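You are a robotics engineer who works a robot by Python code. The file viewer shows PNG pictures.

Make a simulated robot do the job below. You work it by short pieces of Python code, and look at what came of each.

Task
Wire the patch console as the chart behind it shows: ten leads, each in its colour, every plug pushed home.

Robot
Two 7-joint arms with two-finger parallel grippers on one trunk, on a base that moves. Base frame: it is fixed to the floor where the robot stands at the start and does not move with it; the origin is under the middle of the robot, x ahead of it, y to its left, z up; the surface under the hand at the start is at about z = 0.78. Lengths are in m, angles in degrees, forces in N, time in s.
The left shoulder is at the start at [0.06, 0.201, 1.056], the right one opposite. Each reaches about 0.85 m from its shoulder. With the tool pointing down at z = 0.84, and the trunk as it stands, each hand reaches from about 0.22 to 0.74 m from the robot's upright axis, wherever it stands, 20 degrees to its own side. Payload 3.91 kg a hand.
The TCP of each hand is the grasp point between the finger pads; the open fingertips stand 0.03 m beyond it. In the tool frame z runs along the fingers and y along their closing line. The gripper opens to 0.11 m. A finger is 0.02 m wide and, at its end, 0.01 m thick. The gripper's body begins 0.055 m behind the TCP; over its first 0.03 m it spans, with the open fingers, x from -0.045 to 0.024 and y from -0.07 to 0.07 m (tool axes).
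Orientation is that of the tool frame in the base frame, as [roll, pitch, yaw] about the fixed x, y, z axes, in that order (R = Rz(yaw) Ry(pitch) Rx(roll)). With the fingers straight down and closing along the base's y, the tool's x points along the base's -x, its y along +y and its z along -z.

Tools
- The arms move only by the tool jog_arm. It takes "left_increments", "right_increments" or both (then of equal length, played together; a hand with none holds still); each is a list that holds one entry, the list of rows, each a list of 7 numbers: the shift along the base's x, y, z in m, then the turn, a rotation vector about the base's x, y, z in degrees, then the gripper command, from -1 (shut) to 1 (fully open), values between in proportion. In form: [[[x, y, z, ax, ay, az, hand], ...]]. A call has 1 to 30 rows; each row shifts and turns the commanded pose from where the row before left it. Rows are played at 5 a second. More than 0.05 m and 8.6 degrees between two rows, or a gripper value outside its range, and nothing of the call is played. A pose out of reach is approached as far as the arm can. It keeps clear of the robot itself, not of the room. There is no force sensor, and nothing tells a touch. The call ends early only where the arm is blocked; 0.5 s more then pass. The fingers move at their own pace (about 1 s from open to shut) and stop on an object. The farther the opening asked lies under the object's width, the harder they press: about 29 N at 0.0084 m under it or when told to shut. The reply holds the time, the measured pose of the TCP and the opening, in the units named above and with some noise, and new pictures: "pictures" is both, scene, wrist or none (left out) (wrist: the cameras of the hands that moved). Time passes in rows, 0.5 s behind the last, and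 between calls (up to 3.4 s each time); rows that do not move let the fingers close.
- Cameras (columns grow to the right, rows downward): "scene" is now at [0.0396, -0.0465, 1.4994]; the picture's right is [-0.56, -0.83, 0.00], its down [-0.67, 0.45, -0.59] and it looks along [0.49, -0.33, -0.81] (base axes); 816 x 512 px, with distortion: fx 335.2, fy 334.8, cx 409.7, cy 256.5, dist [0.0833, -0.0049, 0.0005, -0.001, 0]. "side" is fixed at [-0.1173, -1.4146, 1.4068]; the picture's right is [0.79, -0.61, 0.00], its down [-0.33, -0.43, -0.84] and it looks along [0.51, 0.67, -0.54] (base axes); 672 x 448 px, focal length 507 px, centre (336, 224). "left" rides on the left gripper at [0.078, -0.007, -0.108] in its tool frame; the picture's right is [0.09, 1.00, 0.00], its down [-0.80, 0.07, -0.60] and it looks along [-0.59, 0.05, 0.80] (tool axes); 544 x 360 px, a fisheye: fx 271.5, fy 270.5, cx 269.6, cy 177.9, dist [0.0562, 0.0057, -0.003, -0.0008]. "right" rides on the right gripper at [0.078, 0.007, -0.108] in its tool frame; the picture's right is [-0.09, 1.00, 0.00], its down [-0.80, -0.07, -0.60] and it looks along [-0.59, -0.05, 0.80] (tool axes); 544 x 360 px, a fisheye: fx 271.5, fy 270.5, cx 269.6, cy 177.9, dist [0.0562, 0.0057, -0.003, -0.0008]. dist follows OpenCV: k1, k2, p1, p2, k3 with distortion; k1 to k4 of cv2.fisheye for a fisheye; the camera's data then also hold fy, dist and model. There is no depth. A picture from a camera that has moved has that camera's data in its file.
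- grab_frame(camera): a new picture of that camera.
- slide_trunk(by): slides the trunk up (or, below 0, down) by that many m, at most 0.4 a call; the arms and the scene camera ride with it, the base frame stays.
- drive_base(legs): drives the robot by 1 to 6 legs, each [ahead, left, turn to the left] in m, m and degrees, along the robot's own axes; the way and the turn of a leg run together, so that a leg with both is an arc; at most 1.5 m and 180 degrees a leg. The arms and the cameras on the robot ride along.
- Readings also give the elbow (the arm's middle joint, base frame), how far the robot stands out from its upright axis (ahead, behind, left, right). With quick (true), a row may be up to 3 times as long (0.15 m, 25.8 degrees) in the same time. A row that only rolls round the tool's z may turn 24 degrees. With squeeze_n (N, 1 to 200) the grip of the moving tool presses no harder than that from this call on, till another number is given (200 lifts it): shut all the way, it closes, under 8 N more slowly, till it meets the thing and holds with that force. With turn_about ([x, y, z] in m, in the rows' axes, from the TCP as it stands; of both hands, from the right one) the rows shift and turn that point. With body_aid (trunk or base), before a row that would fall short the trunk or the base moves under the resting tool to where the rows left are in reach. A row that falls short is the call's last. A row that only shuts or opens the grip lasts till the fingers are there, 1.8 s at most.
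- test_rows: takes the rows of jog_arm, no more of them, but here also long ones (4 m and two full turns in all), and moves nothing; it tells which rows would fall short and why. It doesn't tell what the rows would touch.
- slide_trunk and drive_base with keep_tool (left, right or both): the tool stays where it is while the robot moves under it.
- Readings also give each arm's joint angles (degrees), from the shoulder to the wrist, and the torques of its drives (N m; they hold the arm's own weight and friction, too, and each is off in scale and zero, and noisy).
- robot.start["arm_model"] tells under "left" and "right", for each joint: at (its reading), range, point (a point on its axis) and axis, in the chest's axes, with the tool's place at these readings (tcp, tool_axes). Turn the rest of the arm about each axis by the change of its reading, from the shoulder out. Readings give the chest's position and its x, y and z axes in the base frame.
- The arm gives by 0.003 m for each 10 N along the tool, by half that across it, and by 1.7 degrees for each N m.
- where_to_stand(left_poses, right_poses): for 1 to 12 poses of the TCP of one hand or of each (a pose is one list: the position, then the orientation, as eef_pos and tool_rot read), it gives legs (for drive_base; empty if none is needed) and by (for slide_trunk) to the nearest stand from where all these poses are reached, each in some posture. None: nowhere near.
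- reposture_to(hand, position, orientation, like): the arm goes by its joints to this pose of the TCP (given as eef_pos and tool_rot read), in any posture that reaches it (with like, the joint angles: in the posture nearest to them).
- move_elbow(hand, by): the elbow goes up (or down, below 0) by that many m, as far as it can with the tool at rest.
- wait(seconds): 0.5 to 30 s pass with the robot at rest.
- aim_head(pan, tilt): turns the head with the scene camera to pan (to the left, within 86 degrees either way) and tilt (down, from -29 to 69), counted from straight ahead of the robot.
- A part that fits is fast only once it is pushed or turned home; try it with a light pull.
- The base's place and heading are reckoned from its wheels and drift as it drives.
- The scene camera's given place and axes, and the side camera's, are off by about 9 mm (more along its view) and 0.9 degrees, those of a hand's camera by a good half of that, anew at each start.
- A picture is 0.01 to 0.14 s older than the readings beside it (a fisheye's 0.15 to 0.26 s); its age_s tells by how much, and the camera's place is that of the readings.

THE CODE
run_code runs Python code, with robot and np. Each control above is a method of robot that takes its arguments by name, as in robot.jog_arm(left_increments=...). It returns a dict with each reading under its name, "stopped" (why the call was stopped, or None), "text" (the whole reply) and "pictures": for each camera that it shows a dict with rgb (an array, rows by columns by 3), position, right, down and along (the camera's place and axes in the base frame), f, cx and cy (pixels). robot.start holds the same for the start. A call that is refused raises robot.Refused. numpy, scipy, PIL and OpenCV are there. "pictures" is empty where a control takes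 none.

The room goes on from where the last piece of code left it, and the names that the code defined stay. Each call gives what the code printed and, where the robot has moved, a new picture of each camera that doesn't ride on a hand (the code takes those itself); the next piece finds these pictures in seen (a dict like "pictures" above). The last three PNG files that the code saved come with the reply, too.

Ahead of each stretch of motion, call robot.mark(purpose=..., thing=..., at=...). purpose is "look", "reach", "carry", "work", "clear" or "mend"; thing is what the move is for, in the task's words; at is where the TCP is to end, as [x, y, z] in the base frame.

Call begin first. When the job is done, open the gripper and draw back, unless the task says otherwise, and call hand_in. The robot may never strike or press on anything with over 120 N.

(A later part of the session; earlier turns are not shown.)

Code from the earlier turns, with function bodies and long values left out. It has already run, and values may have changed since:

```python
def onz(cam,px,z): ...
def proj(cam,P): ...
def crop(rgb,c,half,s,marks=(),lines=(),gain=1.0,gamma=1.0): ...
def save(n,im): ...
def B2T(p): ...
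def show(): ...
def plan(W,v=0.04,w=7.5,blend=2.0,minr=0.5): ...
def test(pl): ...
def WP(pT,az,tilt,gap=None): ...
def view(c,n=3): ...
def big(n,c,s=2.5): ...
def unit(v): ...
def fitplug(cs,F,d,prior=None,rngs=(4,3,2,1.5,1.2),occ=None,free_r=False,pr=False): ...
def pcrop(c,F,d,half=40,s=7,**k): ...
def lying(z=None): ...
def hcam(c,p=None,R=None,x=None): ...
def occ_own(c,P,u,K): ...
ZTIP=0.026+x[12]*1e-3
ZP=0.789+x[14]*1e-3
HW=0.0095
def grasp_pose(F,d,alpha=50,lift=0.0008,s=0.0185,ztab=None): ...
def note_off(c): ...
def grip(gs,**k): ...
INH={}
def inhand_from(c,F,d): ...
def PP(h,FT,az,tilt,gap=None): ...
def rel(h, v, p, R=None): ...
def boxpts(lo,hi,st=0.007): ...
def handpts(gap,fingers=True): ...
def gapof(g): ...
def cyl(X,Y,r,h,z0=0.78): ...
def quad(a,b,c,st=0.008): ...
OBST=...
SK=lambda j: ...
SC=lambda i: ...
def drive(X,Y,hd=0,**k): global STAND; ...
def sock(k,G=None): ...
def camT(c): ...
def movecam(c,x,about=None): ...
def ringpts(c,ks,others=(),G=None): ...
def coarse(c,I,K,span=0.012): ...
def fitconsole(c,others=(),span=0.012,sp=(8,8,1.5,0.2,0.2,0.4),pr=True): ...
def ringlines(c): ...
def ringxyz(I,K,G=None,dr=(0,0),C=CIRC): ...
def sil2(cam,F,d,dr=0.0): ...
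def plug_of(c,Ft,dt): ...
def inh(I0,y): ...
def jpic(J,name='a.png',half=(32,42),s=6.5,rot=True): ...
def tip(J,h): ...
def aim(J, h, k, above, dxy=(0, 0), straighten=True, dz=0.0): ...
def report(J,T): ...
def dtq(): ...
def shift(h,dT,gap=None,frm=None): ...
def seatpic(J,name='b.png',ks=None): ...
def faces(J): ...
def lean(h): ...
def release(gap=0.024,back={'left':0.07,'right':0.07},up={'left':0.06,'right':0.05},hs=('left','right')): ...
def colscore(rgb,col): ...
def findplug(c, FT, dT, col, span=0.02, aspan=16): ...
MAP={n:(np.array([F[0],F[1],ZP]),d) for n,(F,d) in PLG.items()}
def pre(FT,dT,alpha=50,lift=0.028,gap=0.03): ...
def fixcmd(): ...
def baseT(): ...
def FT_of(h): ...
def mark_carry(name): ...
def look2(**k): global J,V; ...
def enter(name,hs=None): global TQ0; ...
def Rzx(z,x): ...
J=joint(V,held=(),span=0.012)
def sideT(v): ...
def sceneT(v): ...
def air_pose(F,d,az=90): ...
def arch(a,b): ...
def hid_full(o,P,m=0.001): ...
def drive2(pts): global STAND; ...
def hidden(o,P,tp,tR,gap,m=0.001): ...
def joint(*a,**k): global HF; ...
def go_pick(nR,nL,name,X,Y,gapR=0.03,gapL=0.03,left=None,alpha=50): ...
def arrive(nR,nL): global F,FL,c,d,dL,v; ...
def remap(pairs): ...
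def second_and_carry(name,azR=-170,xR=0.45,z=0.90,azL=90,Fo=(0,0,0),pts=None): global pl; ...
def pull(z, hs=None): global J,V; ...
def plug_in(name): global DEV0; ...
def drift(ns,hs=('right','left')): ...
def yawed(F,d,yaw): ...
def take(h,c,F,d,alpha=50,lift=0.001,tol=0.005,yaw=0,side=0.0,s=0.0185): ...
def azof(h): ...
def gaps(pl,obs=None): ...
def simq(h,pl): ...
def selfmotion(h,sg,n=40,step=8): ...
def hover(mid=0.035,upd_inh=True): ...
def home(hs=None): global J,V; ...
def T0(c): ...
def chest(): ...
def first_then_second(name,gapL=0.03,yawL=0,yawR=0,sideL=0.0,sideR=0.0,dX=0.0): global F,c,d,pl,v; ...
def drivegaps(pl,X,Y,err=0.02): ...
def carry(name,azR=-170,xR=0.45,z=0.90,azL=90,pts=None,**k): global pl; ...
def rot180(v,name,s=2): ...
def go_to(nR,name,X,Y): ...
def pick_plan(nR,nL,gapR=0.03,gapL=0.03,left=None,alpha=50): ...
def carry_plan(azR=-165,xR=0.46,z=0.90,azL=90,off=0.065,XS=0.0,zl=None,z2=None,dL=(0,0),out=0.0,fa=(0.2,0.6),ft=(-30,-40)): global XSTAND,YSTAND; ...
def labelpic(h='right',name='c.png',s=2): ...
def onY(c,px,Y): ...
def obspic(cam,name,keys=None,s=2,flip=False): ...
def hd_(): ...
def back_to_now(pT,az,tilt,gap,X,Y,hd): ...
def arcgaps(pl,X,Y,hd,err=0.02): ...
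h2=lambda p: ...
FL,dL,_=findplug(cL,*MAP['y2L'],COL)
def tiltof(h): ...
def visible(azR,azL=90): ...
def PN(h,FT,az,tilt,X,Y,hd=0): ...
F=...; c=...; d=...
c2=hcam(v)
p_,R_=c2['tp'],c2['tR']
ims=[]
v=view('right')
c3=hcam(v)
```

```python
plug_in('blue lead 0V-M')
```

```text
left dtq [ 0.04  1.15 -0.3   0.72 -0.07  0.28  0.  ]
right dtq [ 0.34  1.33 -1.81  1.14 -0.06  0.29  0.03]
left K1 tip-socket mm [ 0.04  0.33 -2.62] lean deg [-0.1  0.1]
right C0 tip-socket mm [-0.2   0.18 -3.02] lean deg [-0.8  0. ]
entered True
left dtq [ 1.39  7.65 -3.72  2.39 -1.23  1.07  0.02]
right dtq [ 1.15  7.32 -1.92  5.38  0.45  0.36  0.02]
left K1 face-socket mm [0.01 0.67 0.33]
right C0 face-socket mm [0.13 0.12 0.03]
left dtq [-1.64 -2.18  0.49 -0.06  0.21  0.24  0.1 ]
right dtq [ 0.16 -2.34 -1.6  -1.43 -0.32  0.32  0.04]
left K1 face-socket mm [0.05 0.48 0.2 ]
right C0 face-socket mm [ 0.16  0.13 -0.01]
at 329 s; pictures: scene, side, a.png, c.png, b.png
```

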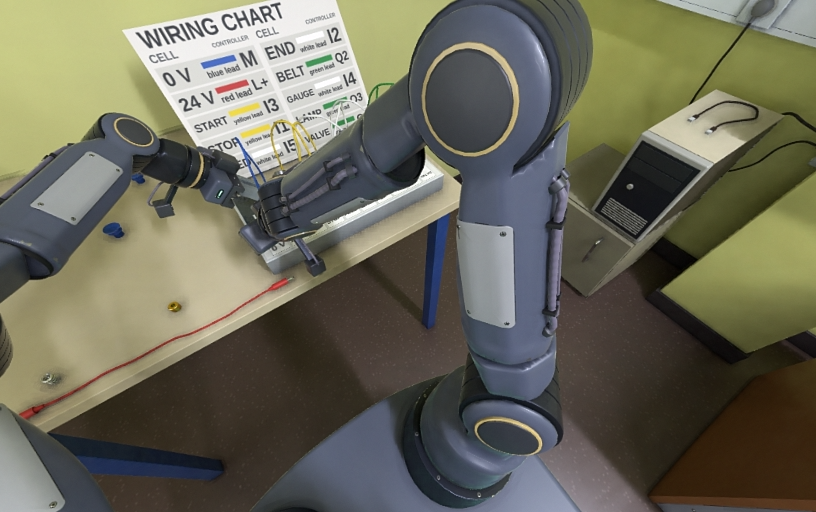

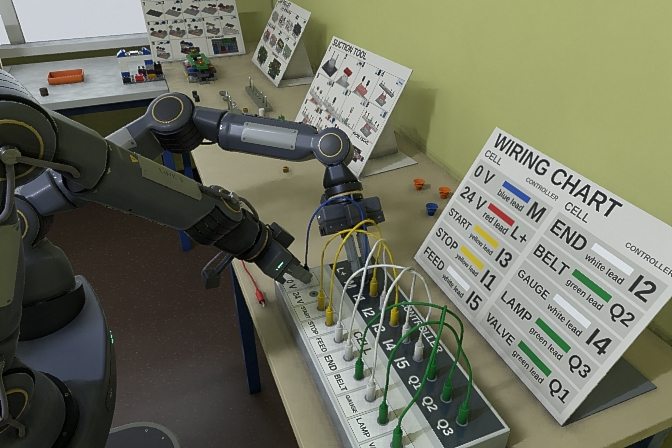

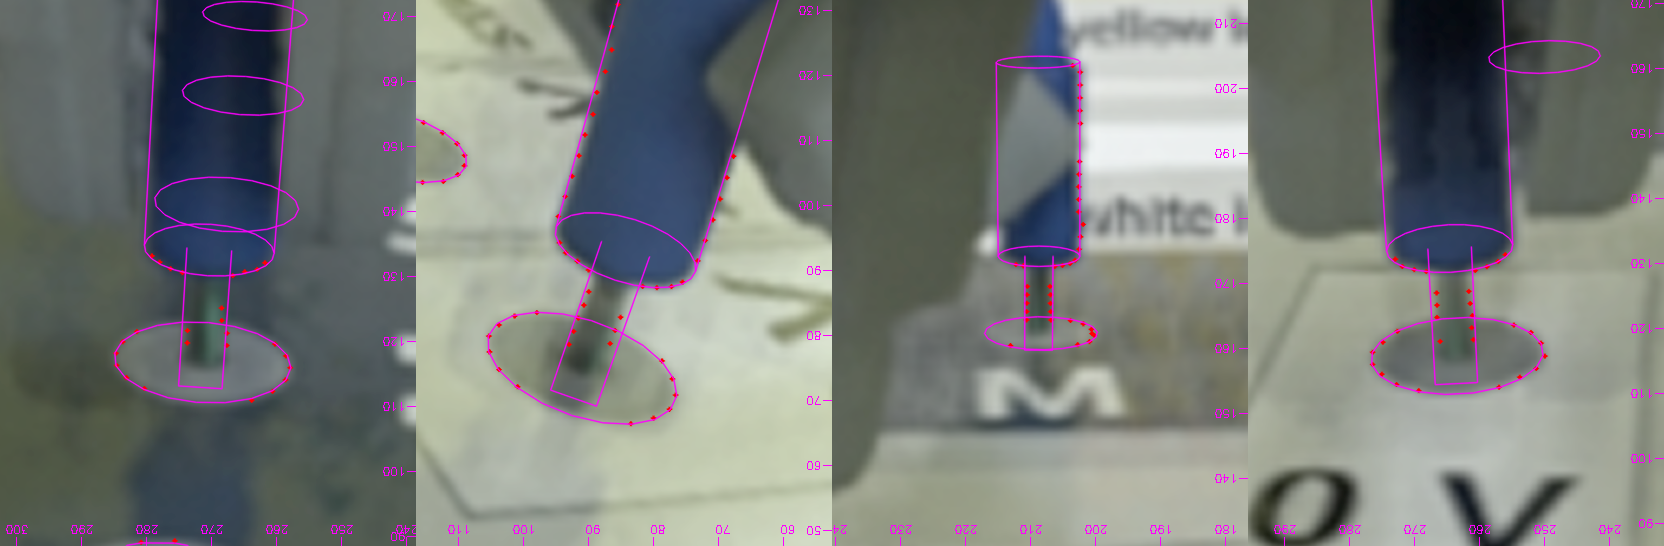

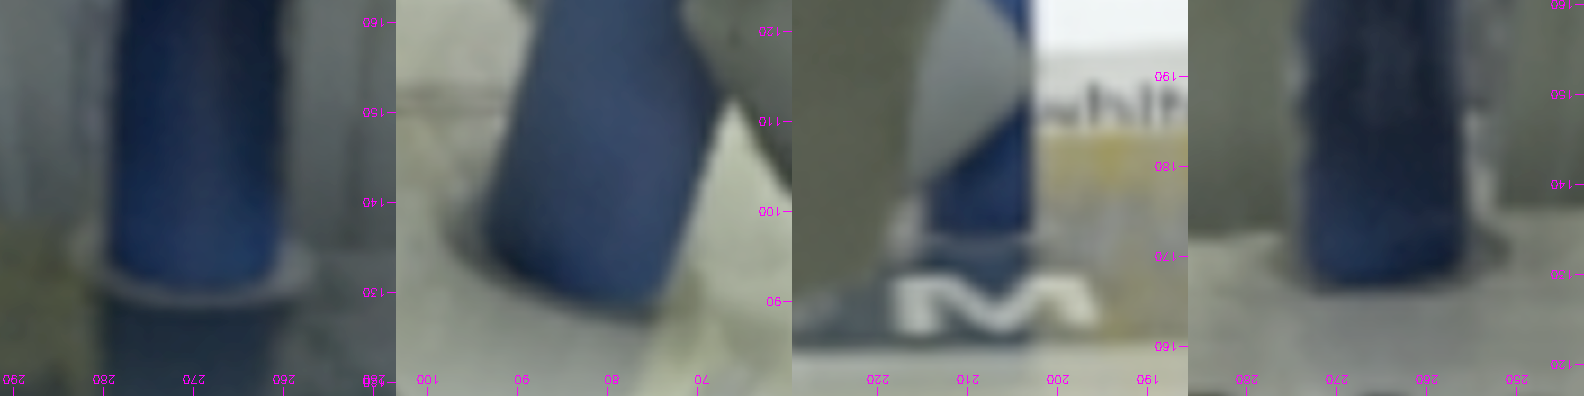

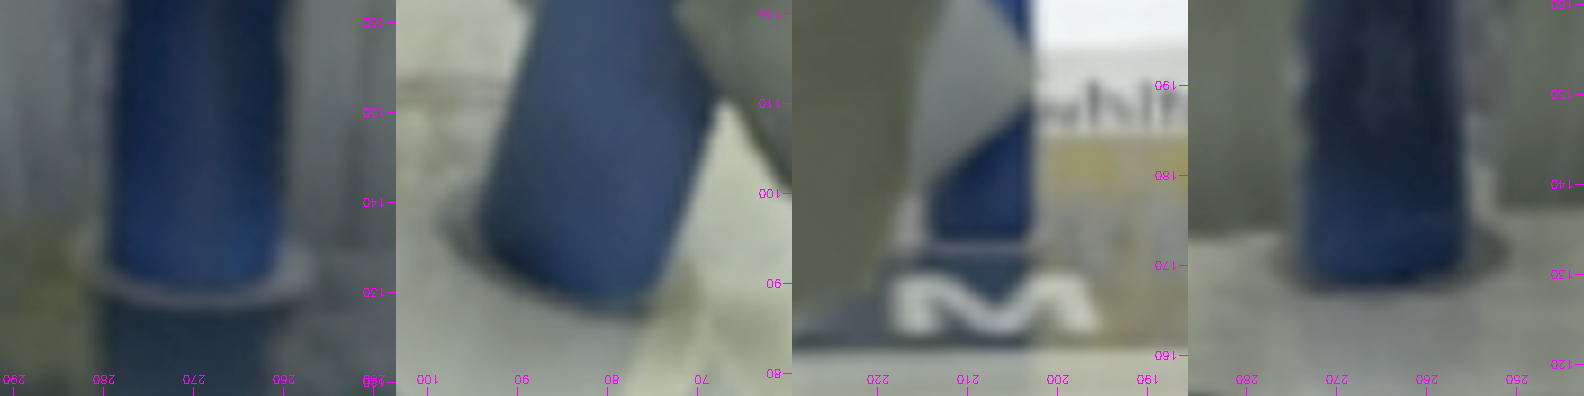

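```python
release(gap=0.022,up={'left':0.06,'right':0.05},back={'left':0.07,'right':0.07});OBST['a9']=arch('K1','C0');show()
COL='red'
V={c:view(c) for c in('left','right')};rot180(V['left'],'b.png');rot180(V['right'],'c.png')
prs=drift([('redR','red'),('redL','red')])
xb,yb,_=baseT()
for yaw in(0,-6,-12):
    Fg,dg=yawed(*MAP['redR'],yaw);print('R',yaw,end=' ');gaps((None,{'right':[pre(Fg,dg,50,0.001,0.022)],'left':[WP([0.404,-0.28,0.90],90,0,0.024)]}))
for yaw in(0,-8,-12,-16):
    Fg,dg=yawed(*MAP['redL'],yaw);print('L',yaw,end=' ');gaps((None,{'left':[pre(Fg,dg,50,0.001,0.024)],'right':[PP('right',[0.404,-0.66,0.816],-90,0,0.011)]}))
```

```text
left T [ 0.5812 -0.6593  0.9204] dev mm [-0.3 -1.5  1. ] deg [ 0.08  0.06 -0.  ] gap 0.0215 q [3.1, 59.8, 42.1, 47.0, -17.5, 74.6, -67.1]
right T [ 0.3954 -0.7322  0.9111] dev mm [0.4 0.1 0.4] deg [-0.14 -0.21  0.07] gap 0.0216 q [-40.3, 12.3, -11.8, 122.8, -61.7, 25.6, 61.6]
t 331.4 base T [-0.0483 -0.6524] -0.3 chest z 0.9145
right redR F [ 0.4036 -0.6943  0.7859] d [ 0.0032 -1.      0.0001] r,L 5.80 28.01 [(39, 0.13)]
  score 0.85 off map mm [-2.4 -8.5]
left redR F [ 0.4013 -0.6936  0.7859] d [-0.002  -1.     -0.0001] r,L 5.72 27.77 [(35, 0.17)]
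  score 0.61 off map mm [-4.7 -7.8]
R 0 {'hands': (0.1099, 0), 'r:console': (0.0064, 0)}
R -6 {'hands': (0.1109, 0), 'r:console': (0.0069, 0)}
R -12 {'hands': (0.1138, 0), 'r:console': (0.0074, 0)}
L 0 {'hands': (0.0722, 0), 'l:spring1': (0.0033, 0), 'r:console': (0.0181, 0), 'r:a9': (0.0344, 0)}
L -8 {'hands': (0.0738, 0), 'l:spring1': (0.0068, 0), 'r:console': (0.0181, 0), 'r:a9': (0.0344, 0)}
L -12 {'hands': (0.0757, 0), 'l:spring1': (0.0087, 0), 'r:console': (0.0181, 0), 'r:a9': (0.0344, 0)}
L -16 {'hands': (0.0787, 0), 'l:spring1': (0.0104, 0), 'r:console': (0.0181, 0), 'r:a9': (0.0344, 0)}
at 331 s; pictures: scene, side, b.png, c.png
```

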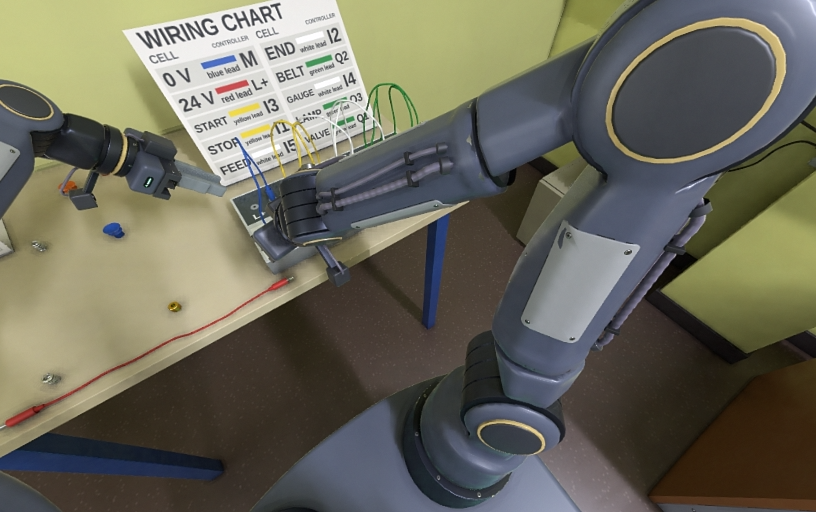

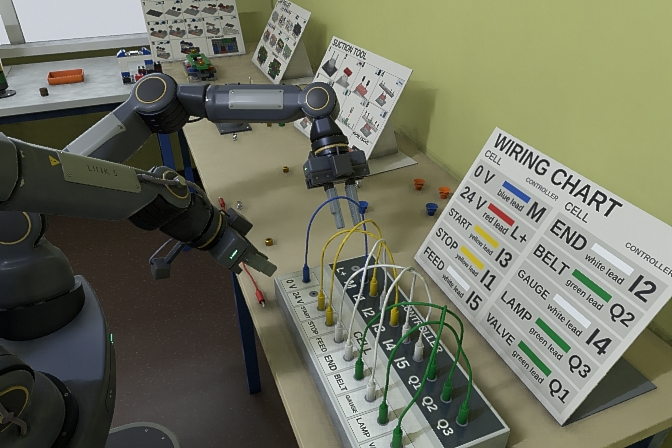

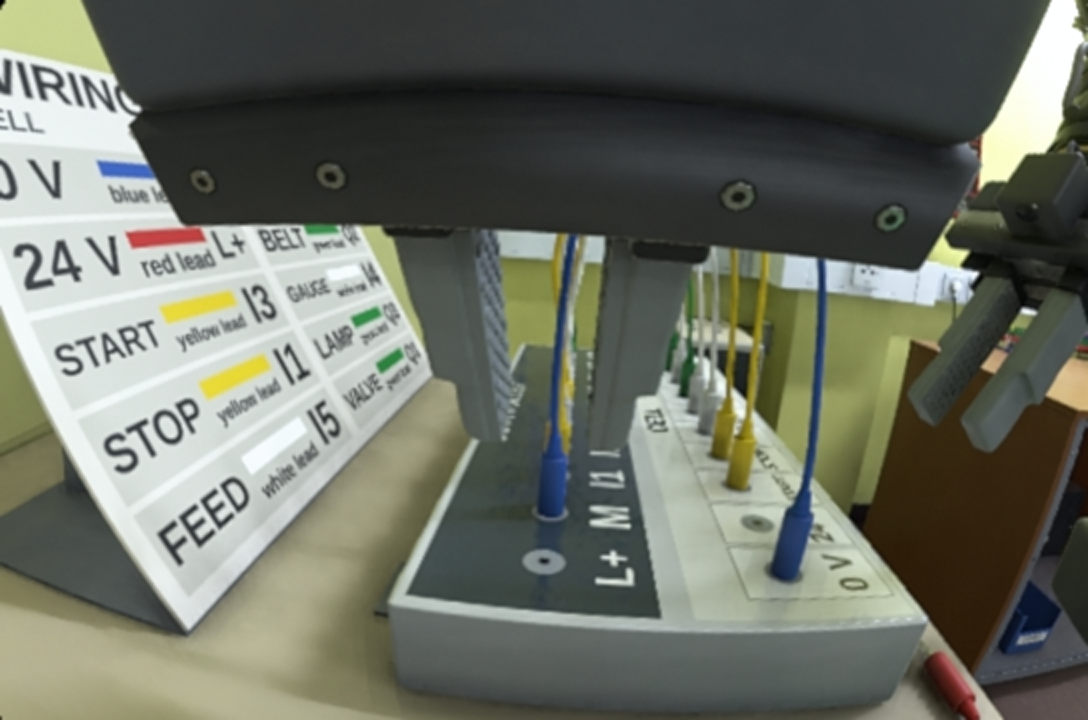

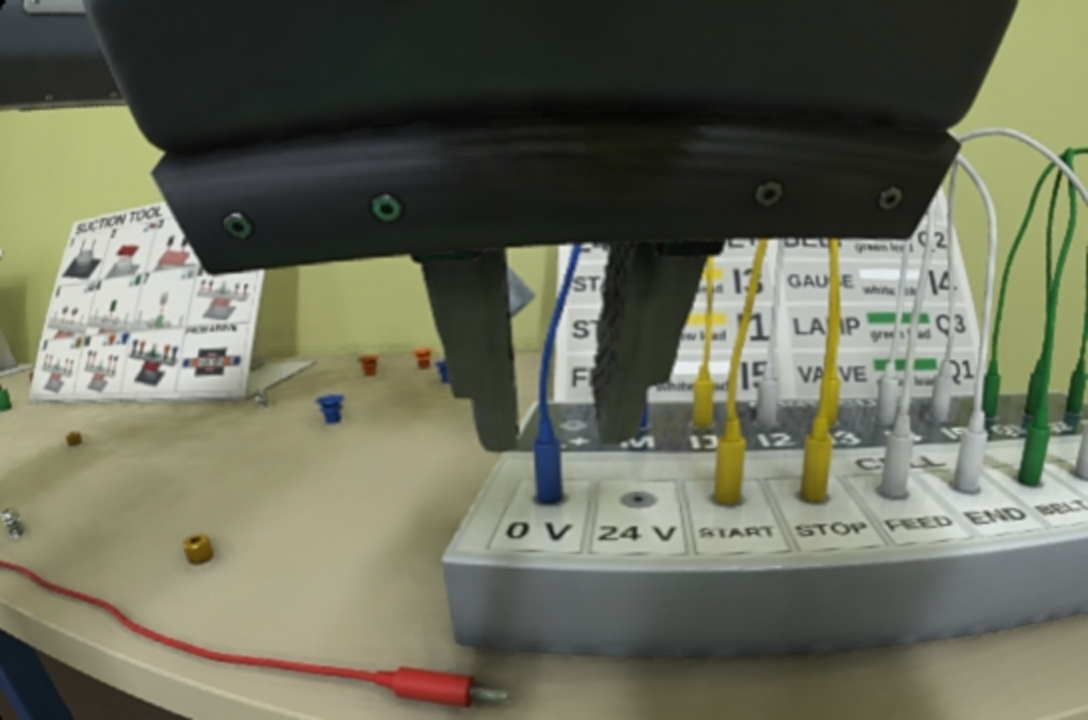

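```python
cr=camT(hcam(V['right']));un=lambda p:((1087-p[0]+.5)/2-.5,(719-p[1]+.5)/2-.5)
for p,z in(((457,643),0.7805),((700,656),0.7805),((444,556),0.8255),((700,572),0.8255)): print(np.round(onz(cr,un(p),z)[0],4))
print('spring1',np.round(onz(cr,un((16,536)),0.781)[0],4))
MAP['redR']=(np.array([0.4032,-0.6942,ZP]),np.array([0,-1.,0]));MAP['redL']=(np.array([0.402,-0.292,ZP]),np.array([0,1.,0]))
W={'right':[WP([0.392,-0.685,0.915],-125,0,0.022),WP([0.398,-0.662,0.875],-90,38),pre(*MAP['redR'],50,gap=0.022)],
   'left':[WP([0.50,-0.45,0.925],90,-20,0.024),WP([0.402,-0.285,0.90],85,0),None]}
pl=plan(W,blend=3);test(pl);gaps(pl);print(simq('right',pl)[::2]);print(simq('left',pl)[::4])
```

```text
[ 0.4343 -0.6789  0.7805]
[ 0.4348 -0.7783  0.7805]
[ 0.4341 -0.6796  0.8255]
[ 0.4305 -0.7744  0.8255]
spring1 [ 0.4339 -0.3418  0.781 ]
20 rows: every row is in reach
{'hands': (0.1108, 19), 'r:a9': (0.025, 7), 'r:console': (0.0088, 19)}
[[-39.  12. -11. 122. -58.  26.  57.]
 [-33.  14.  -5. 117. -42.  31.  35.]
 [-28.  18.   1. 109. -29.  43.  13.]
 [-26.  23.   5. 100. -24.  56.  -0.]
 [-26.  29.   7.  92. -22.  69. -10.]
 [-28.  36.   8.  85. -26.  79. -17.]
 [-32.  43.   7.  80. -32.  87. -22.]
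 [-35.  49.   6.  77. -37.  93. -28.]
 [-39.  56.   5.  74. -43.  98. -32.]
 [-40.  63.   2.  71. -47. 102. -32.]]
[[  3.  60.  42.  47. -18.  75. -67.]
 [ 12.  49.  41.  59. -19.  76. -69.]
 [ 21.  39.  39.  69. -22.  80. -74.]
 [ 30.  29.  37.  80. -27.  79. -83.]
 [ 39.  20.  35.  88. -32.  75. -92.]]
at 331 s; pictures: scene, side
```

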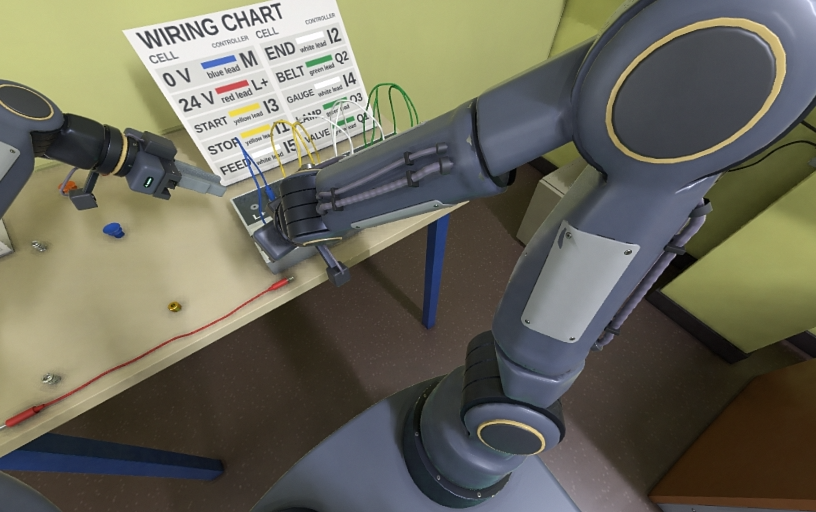

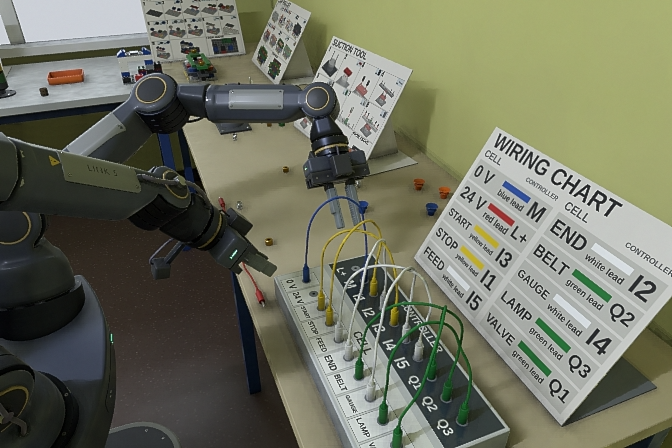

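```python
robot.mark(purpose='reach',thing='red lead 24V-L+',at=[float(a) for a in pre(*MAP['redR'],lift=0.001)[0]])
arrive('redR','redL');big('c.png',view('left'),2)
```

```text
left T [ 0.4014 -0.2875  0.9015] dev mm [-0.6 -2.5  1.5] deg [-0.17  0.32  0.1 ] gap 0.0239 q [39.4, 19.3, 33.8, 89.1, -31.6, 74.5, -93.3]
right T [ 0.4045 -0.6595  0.8332] dev mm [1.3 1.2 0.3] deg [ 0.2  -0.13 -0.15] gap 0.0216 q [-40.9, 64.4, 2.0, 70.6, -46.9, 102.3, -31.6]
t 336.4 base T [-0.0483 -0.6524] -0.3 chest z 0.9153
F [ 0.4032 -0.6934  0.7859] d [-0.0004 -1.     -0.0003] r,L 5.66 27.50 [(39, 0.3)]
  score 0.87 off map mm [-0.   0.8]
F [ 0.4016 -0.2945  0.7859] d [ 0.  1. -0.] r,L 5.53 28.82 [(35, 0.16)]
  score 0.89 off map mm [-0.4 -2.5]
{'hands': (0.1108, 1), 'r:console': (0.008, 2)}
at 336 s; pictures: scene, side, a.png, b.png, c.png
```

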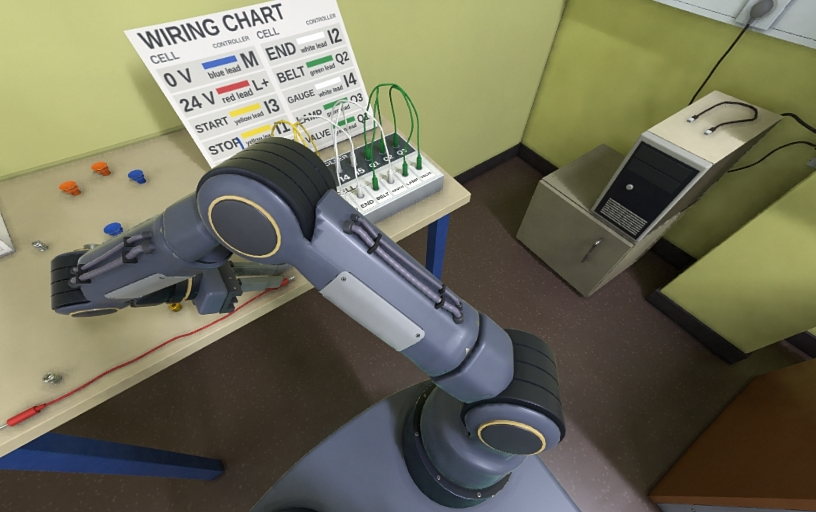

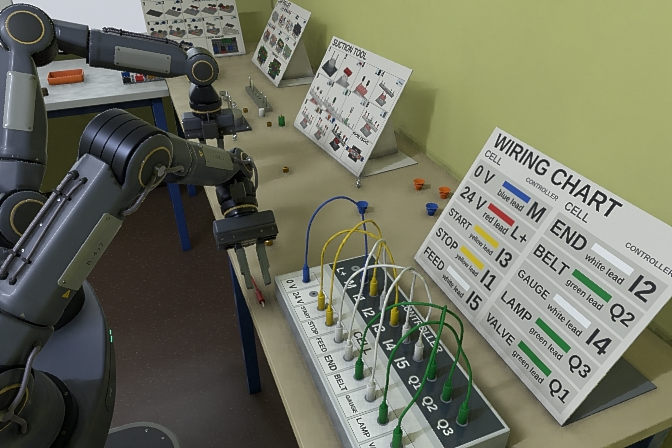

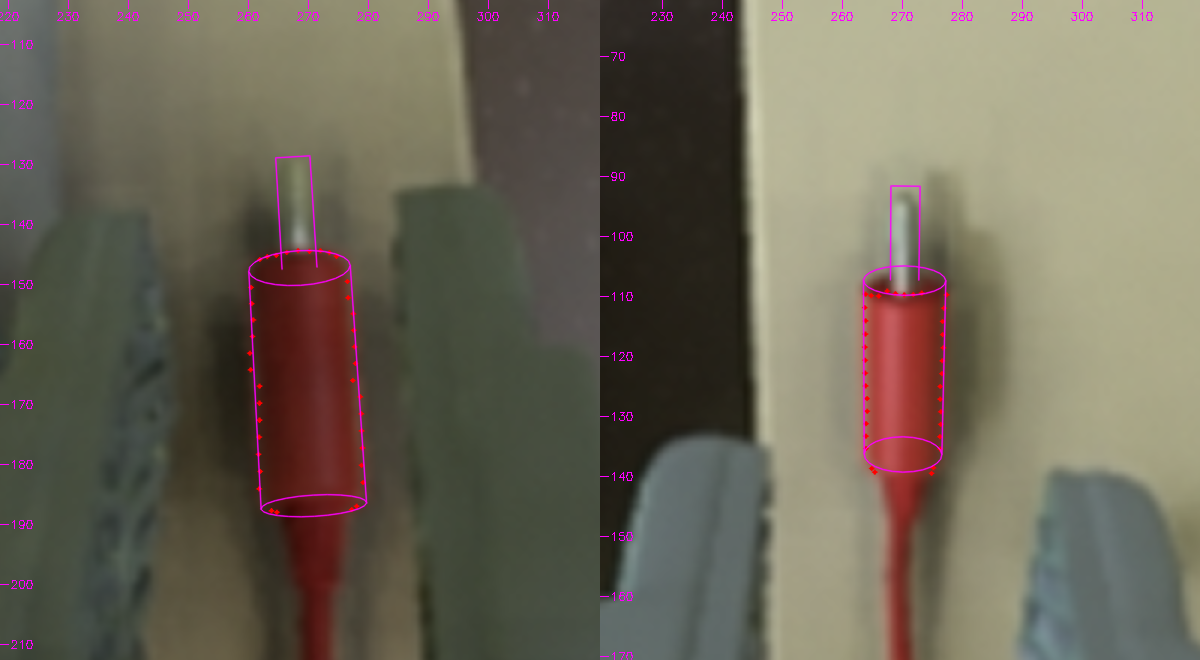

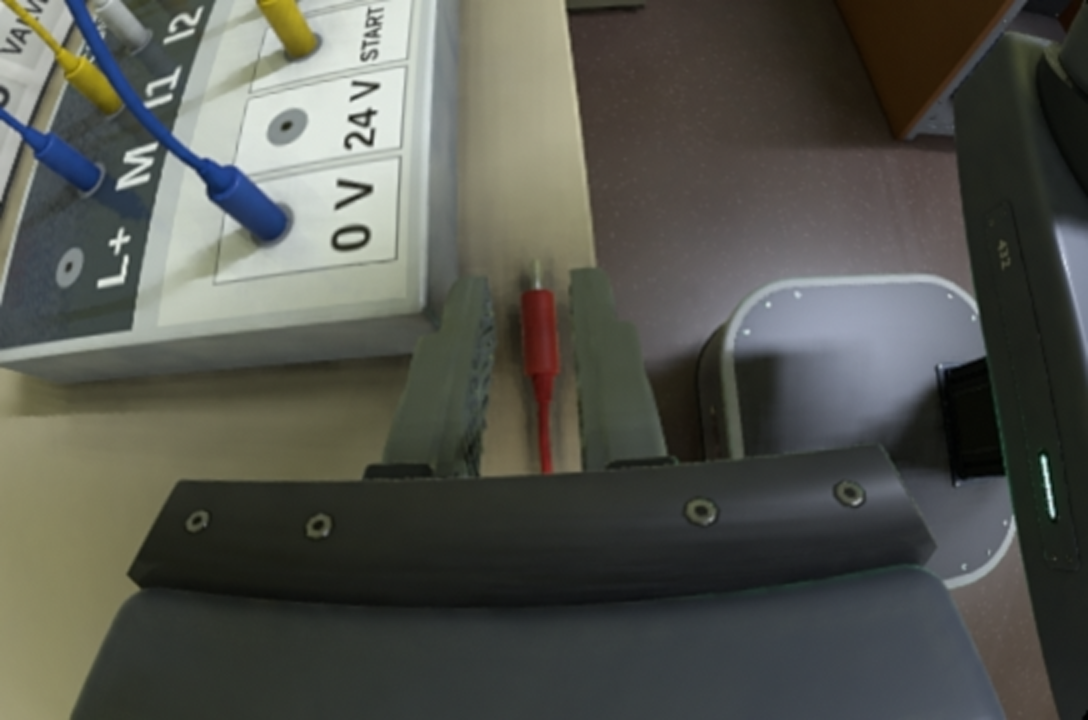

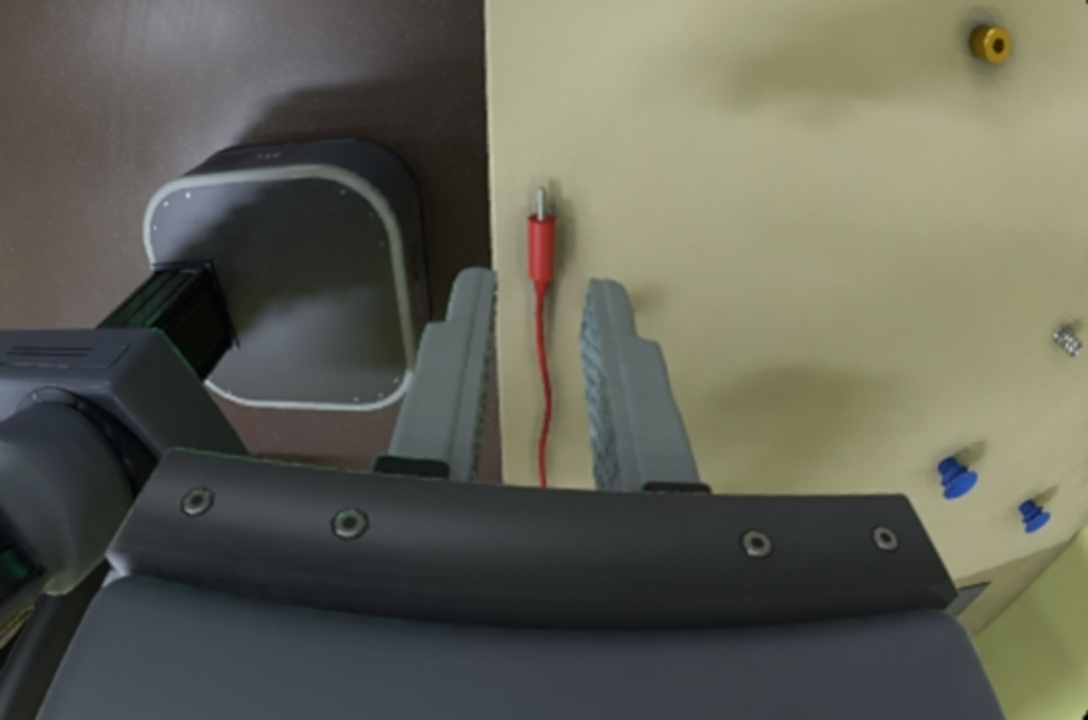

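```python
sv_=view('scene');sc=sceneT(sv_);sd=view('side');cs=sideT(sd)
FLT=B2T(FL);print(FLT)
a=crop(sv_['rgb'],(40,398),(45,40),8,marks=[proj(sc,FLT)[0],proj(sc,FLT-[0,0.028,0])[0],proj(sc,[0.441,-0.339,0.78])[0],proj(sc,[0.441,-0.339,0.80])[0]])
b=crop(sd['rgb'],(232,200),(30,40),8,marks=[proj(cs,FLT)[0],proj(cs,FLT-[0,0.028,0])[0],proj(cs,[0.441,-0.339,0.78])[0],proj(cs,[0.441,-0.339,0.80])[0]])
save('a.png',np.hstack([a,b]))
cr=camT(hcam(V['right']));save('b.png',crop(V['right']['rgb'],(520,100),(30,40),8,marks=[proj(cr,[0.441,-0.339,0.78])[0],proj(cr,[0.441,-0.339,0.80])[0]]))
```

```text
[ 0.4016 -0.2945  0.7859]
at 336 s; pictures: a.png, b.png
```

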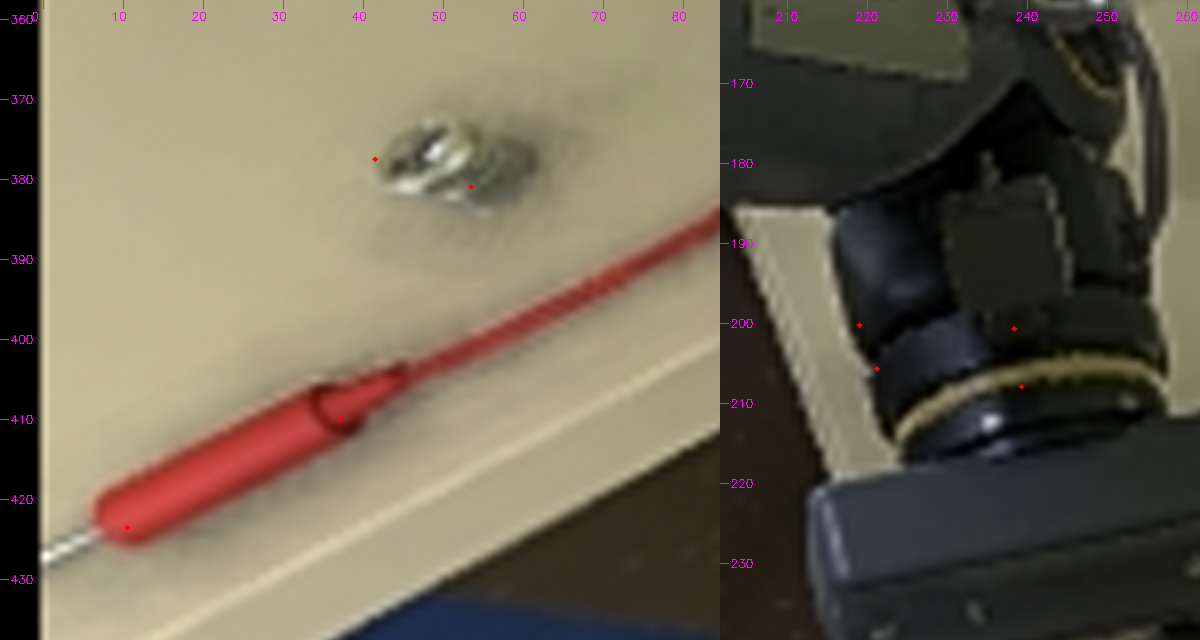

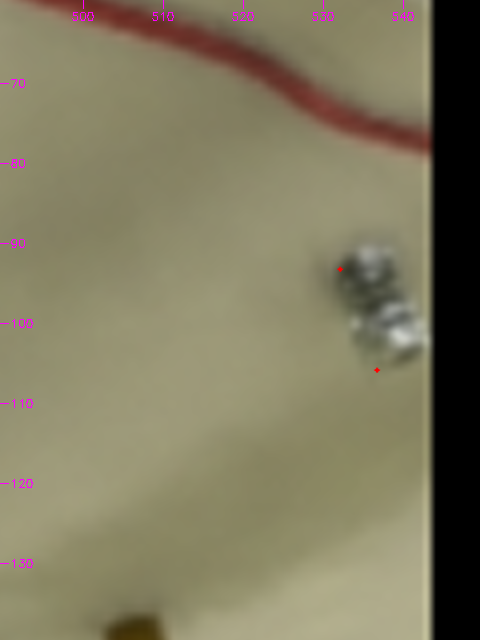

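```python
OBST['spring1']=OBST['spring1']+[-0.001,-0.003,0]
first_then_second('red lead 24V-L+',gapL=0.024,yawL=-16,dX=-0.003)
```

```text
{'hands': (0.1108, 1), 'r:console': (0.008, 2)}
F [ 0.402  -0.691   0.7859] d [-0.0056 -1.      0.0006] r,L 5.32 26.81 [(39, 0.3)]
  in hand [ 0.0044 -0.0006  0.0376] [0.6421 0.0086 0.7666]
  gap 0.0106
{'hands': (0.0681, 6), 'r:console': (0.0105, 2), 'l:spring1': (0.0197, 10), 'r:a9': (0.0296, 10)}
left T [ 0.3974 -0.3299  0.8338] dev mm [-0.1 -2.5  0.9] deg [-0.32 -0.04 -0.25] gap 0.0239 q [12.7, 30.9, 24.2, 116.1, -88.5, 80.4, -42.2]
right T [ 0.3996 -0.6629  0.8558] dev mm [-0.5 -0.4  1.6] deg [0.2 0.  0.1] gap 0.0106 q [-19.7, 39.2, 16.7, 90.6, -29.7, 66.2, -40.8]
t 341.9 base T [-0.0483 -0.6524] -0.3 chest z 0.9144
F [ 0.4022 -0.2984  0.7859] d [ 0.0096  1.     -0.0008] r,L 5.71 27.57 [(39, 0.19)]
  score 0.96 off map mm [ 0.6 -3.9]
{'hands': (0.0754, 2), 'l:spring1': (0.0086, 2)}
at 342 s; pictures: scene, side, b.png, a.png
```

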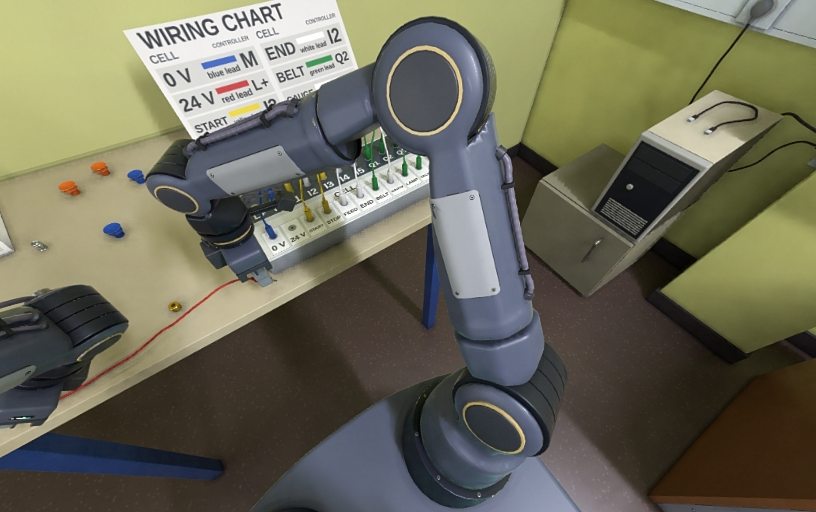

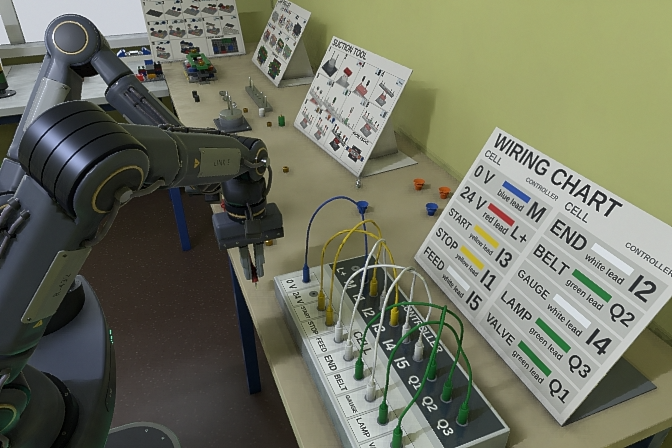

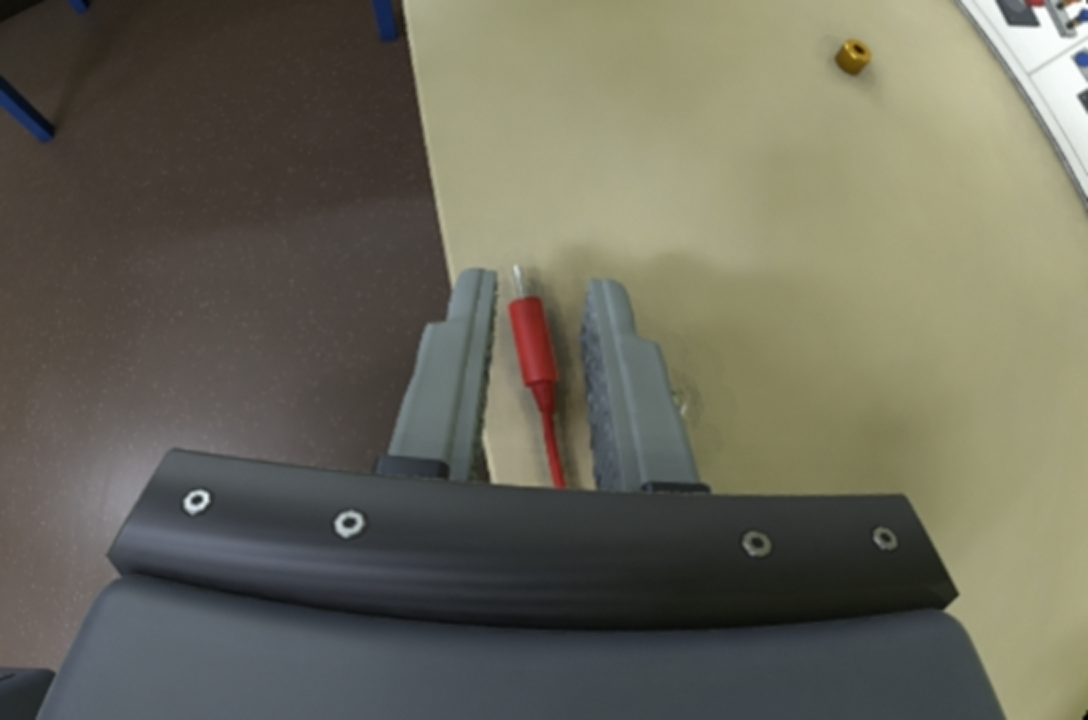

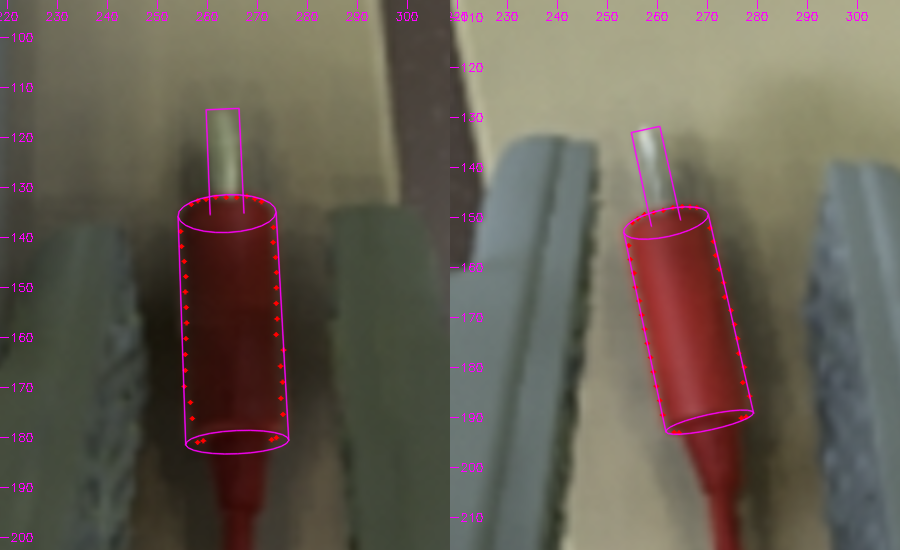

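```python
cl=camT(c);P=OBST['spring1'];save('a.png',crop(v['rgb'],(330,195),(40,40),10,marks=proj(cl,P[P[:,2]<0.797][::2])));save('b.png',crop(v['rgb'],(330,195),(40,40),10))
for yaw in(-16,-19):
    Fg,dg=yawed(F,d,yaw);gaps(plan({'left':[rel('left',c,*grasp_pose(Fg,dg,50,0.001))+(None,)]},v=0.012,blend=2))
```

```text
{'hands': (0.0754, 4), 'l:spring1': (0.0086, 4)}
{'hands': (0.0774, 0), 'l:spring1': (0.0095, 4)}
at 342 s; pictures: a.png, b.png
```

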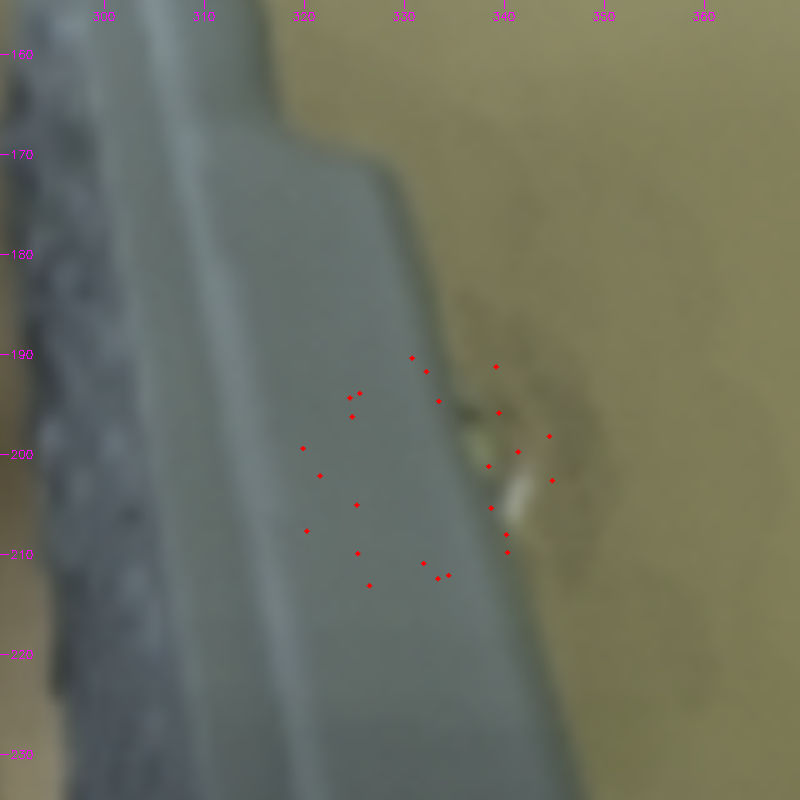

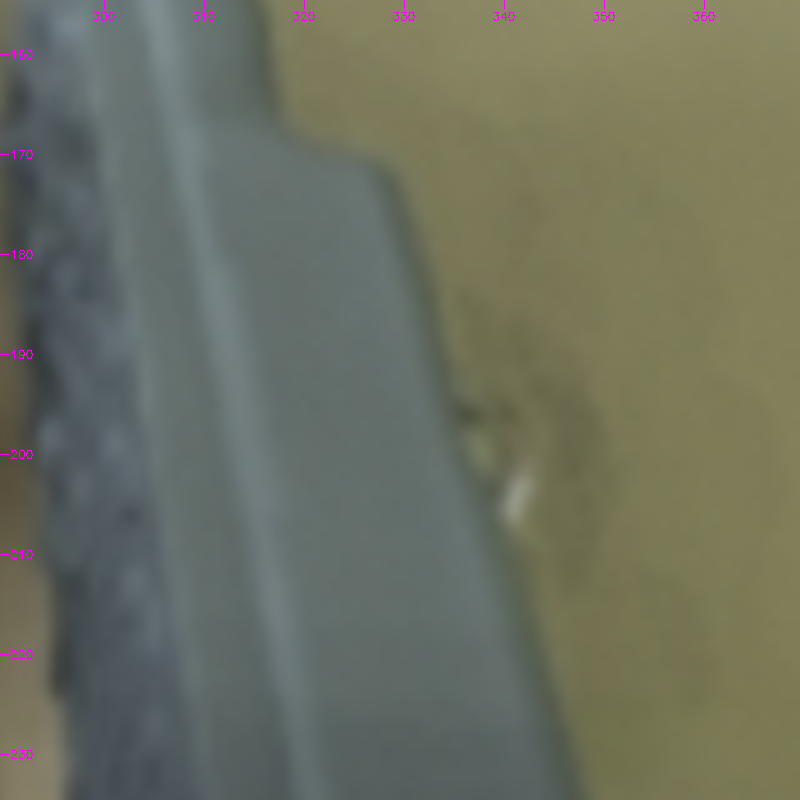

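```python
TG={'left':'K0','right':'C1'}
im,ok=take('left',c,F,d,yaw=-17);print(ok,INH);save('a.png',im);big('b.png',view('left'),2)
for az in(-190,-186,-183,-180,-177): print(az,visible(az))
L=FT_of('left');R=FT_of('right');aL=azof('left');K,C=sock('K0'),sock('C1');tL,tR=tiltof('left'),tiltof('right');AZ=-183
W={'left':[PP('left',L+[-0.002,-0.004,0.02],aL,45),PP('left',[0.41,-0.37,0.865],82,12),PP('left',[0.50,-0.49,0.91],90,-25),PP('left',[0.575,-0.60,0.925],90,tL),PP('left',K+[0.008,0.015,0.095],90,tL)],
   'right':[PP('right',R+[0,0,0.008],-90,-2),PP('right',[0.405,-0.665,0.87],-102,-14),PP('right',[0.425,-0.665,0.905],-128,-27),PP('right',[0.435,-0.69,0.925],-160,-38),PP('right',C+[-0.042,0,0.095],AZ,tR)]}
pl=plan(W,blend=3,minr=[1.5,1,1,1,1]);test(pl);gaps(pl);print(simq('right',pl)[::2]);print(simq('left',pl)[::4])
print([round(float(np.linalg.norm((a[0]+a[1]@INH['left'][0])-(b[0]+b[1]@INH['right'][0]))),3) for a,b in zip(pl[1]['left'],pl[1]['right'])])
```

```text
{'hands': (0.0763, 4), 'l:spring1': (0.0088, 4)}
F [ 0.4031 -0.2972  0.7859] d [0.0192 0.9998 0.0005] r,L 5.43 31.34 [(29, 0.22)]
  in hand [ 0.0063 -0.0053  0.0394] [ 0.6147 -0.2773  0.7384]
  gap 0.0108
True {'right': (array([0.0049, 0.    , 0.0383]), array([0.6421, 0.    , 0.7666])), 'left': (array([0.0072, 0.    , 0.0406]), array([0.6398, 0.    , 0.7686]))}
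-190 ([5, 15], {'l:console': 0.0063, 'r:console': 0.0033, 'r:a6': 0.0176, 'r:a9': 0.0122})
-186 ([10, 15], {'l:console': 0.0063, 'r:console': 0.003, 'r:a6': 0.0179, 'r:a9': 0.0137})
-183 ([13, 15], {'l:console': 0.0063, 'r:console': 0.003, 'r:a6': 0.0177, 'r:a8': 0.0275, 'r:a9': 0.0149})
-180 ([9, 15], {'l:console': 0.0063, 'r:console': 0.0033, 'r:a6': 0.0163, 'r:a8': 0.0238, 'r:a9': 0.0163})
-177 ([5, 15], {'l:console': 0.0063, 'r:console': 0.0031, 'r:a6': 0.0149, 'r:a8': 0.0201, 'r:a9': 0.0177})
22 rows: every row is in reach
{'hands': (0.0779, 0), 'l:spring1': (0.0156, 0), 'r:console': (0.0179, 0), 'r:a9': (0.02, 5)}
[[-19.  39.  17.  91. -30.  66. -41.]
 [-18.  38.  17.  91. -28.  66. -42.]
 [-16.  35.  19.  92. -24.  64. -41.]
 [-14.  31.  19.  92. -21.  61. -39.]
 [-13.  28.  19.  94. -18.  57. -34.]
 [-13.  24.  18.  97. -16.  51. -26.]
 [-15.  21.  15. 101. -17.  44. -14.]
 [-21.  17.   9. 106. -25.  37.   5.]
 [-30.  14.   1. 110. -38.  34.  30.]
 [-37.  13.  -5. 112. -51.  37.  54.]
 [-39.  13.  -8. 113. -57.  41.  66.]]
[[ 13.  35.  22. 117. -92.  79. -39.]
 [ 18.  24.  31. 108. -68.  74. -58.]
 [ 22.  26.  38.  89. -38.  79. -72.]
 [ 21.  39.  43.  68. -21.  81. -72.]
 [ 11.  52.  45.  50. -18.  82. -70.]
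 [ -1.  61.  43.  38. -19.  81. -65.]]
[0.373, 0.371, 0.365, 0.354, 0.339, 0.323, 0.305, 0.286, 0.265, 0.243, 0.222, 0.204, 0.189, 0.178, 0.17, 0.166, 0.164, 0.162, 0.159, 0.157, 0.156, 0.156]
at 344 s; pictures: scene, side, a.png, b.png
```

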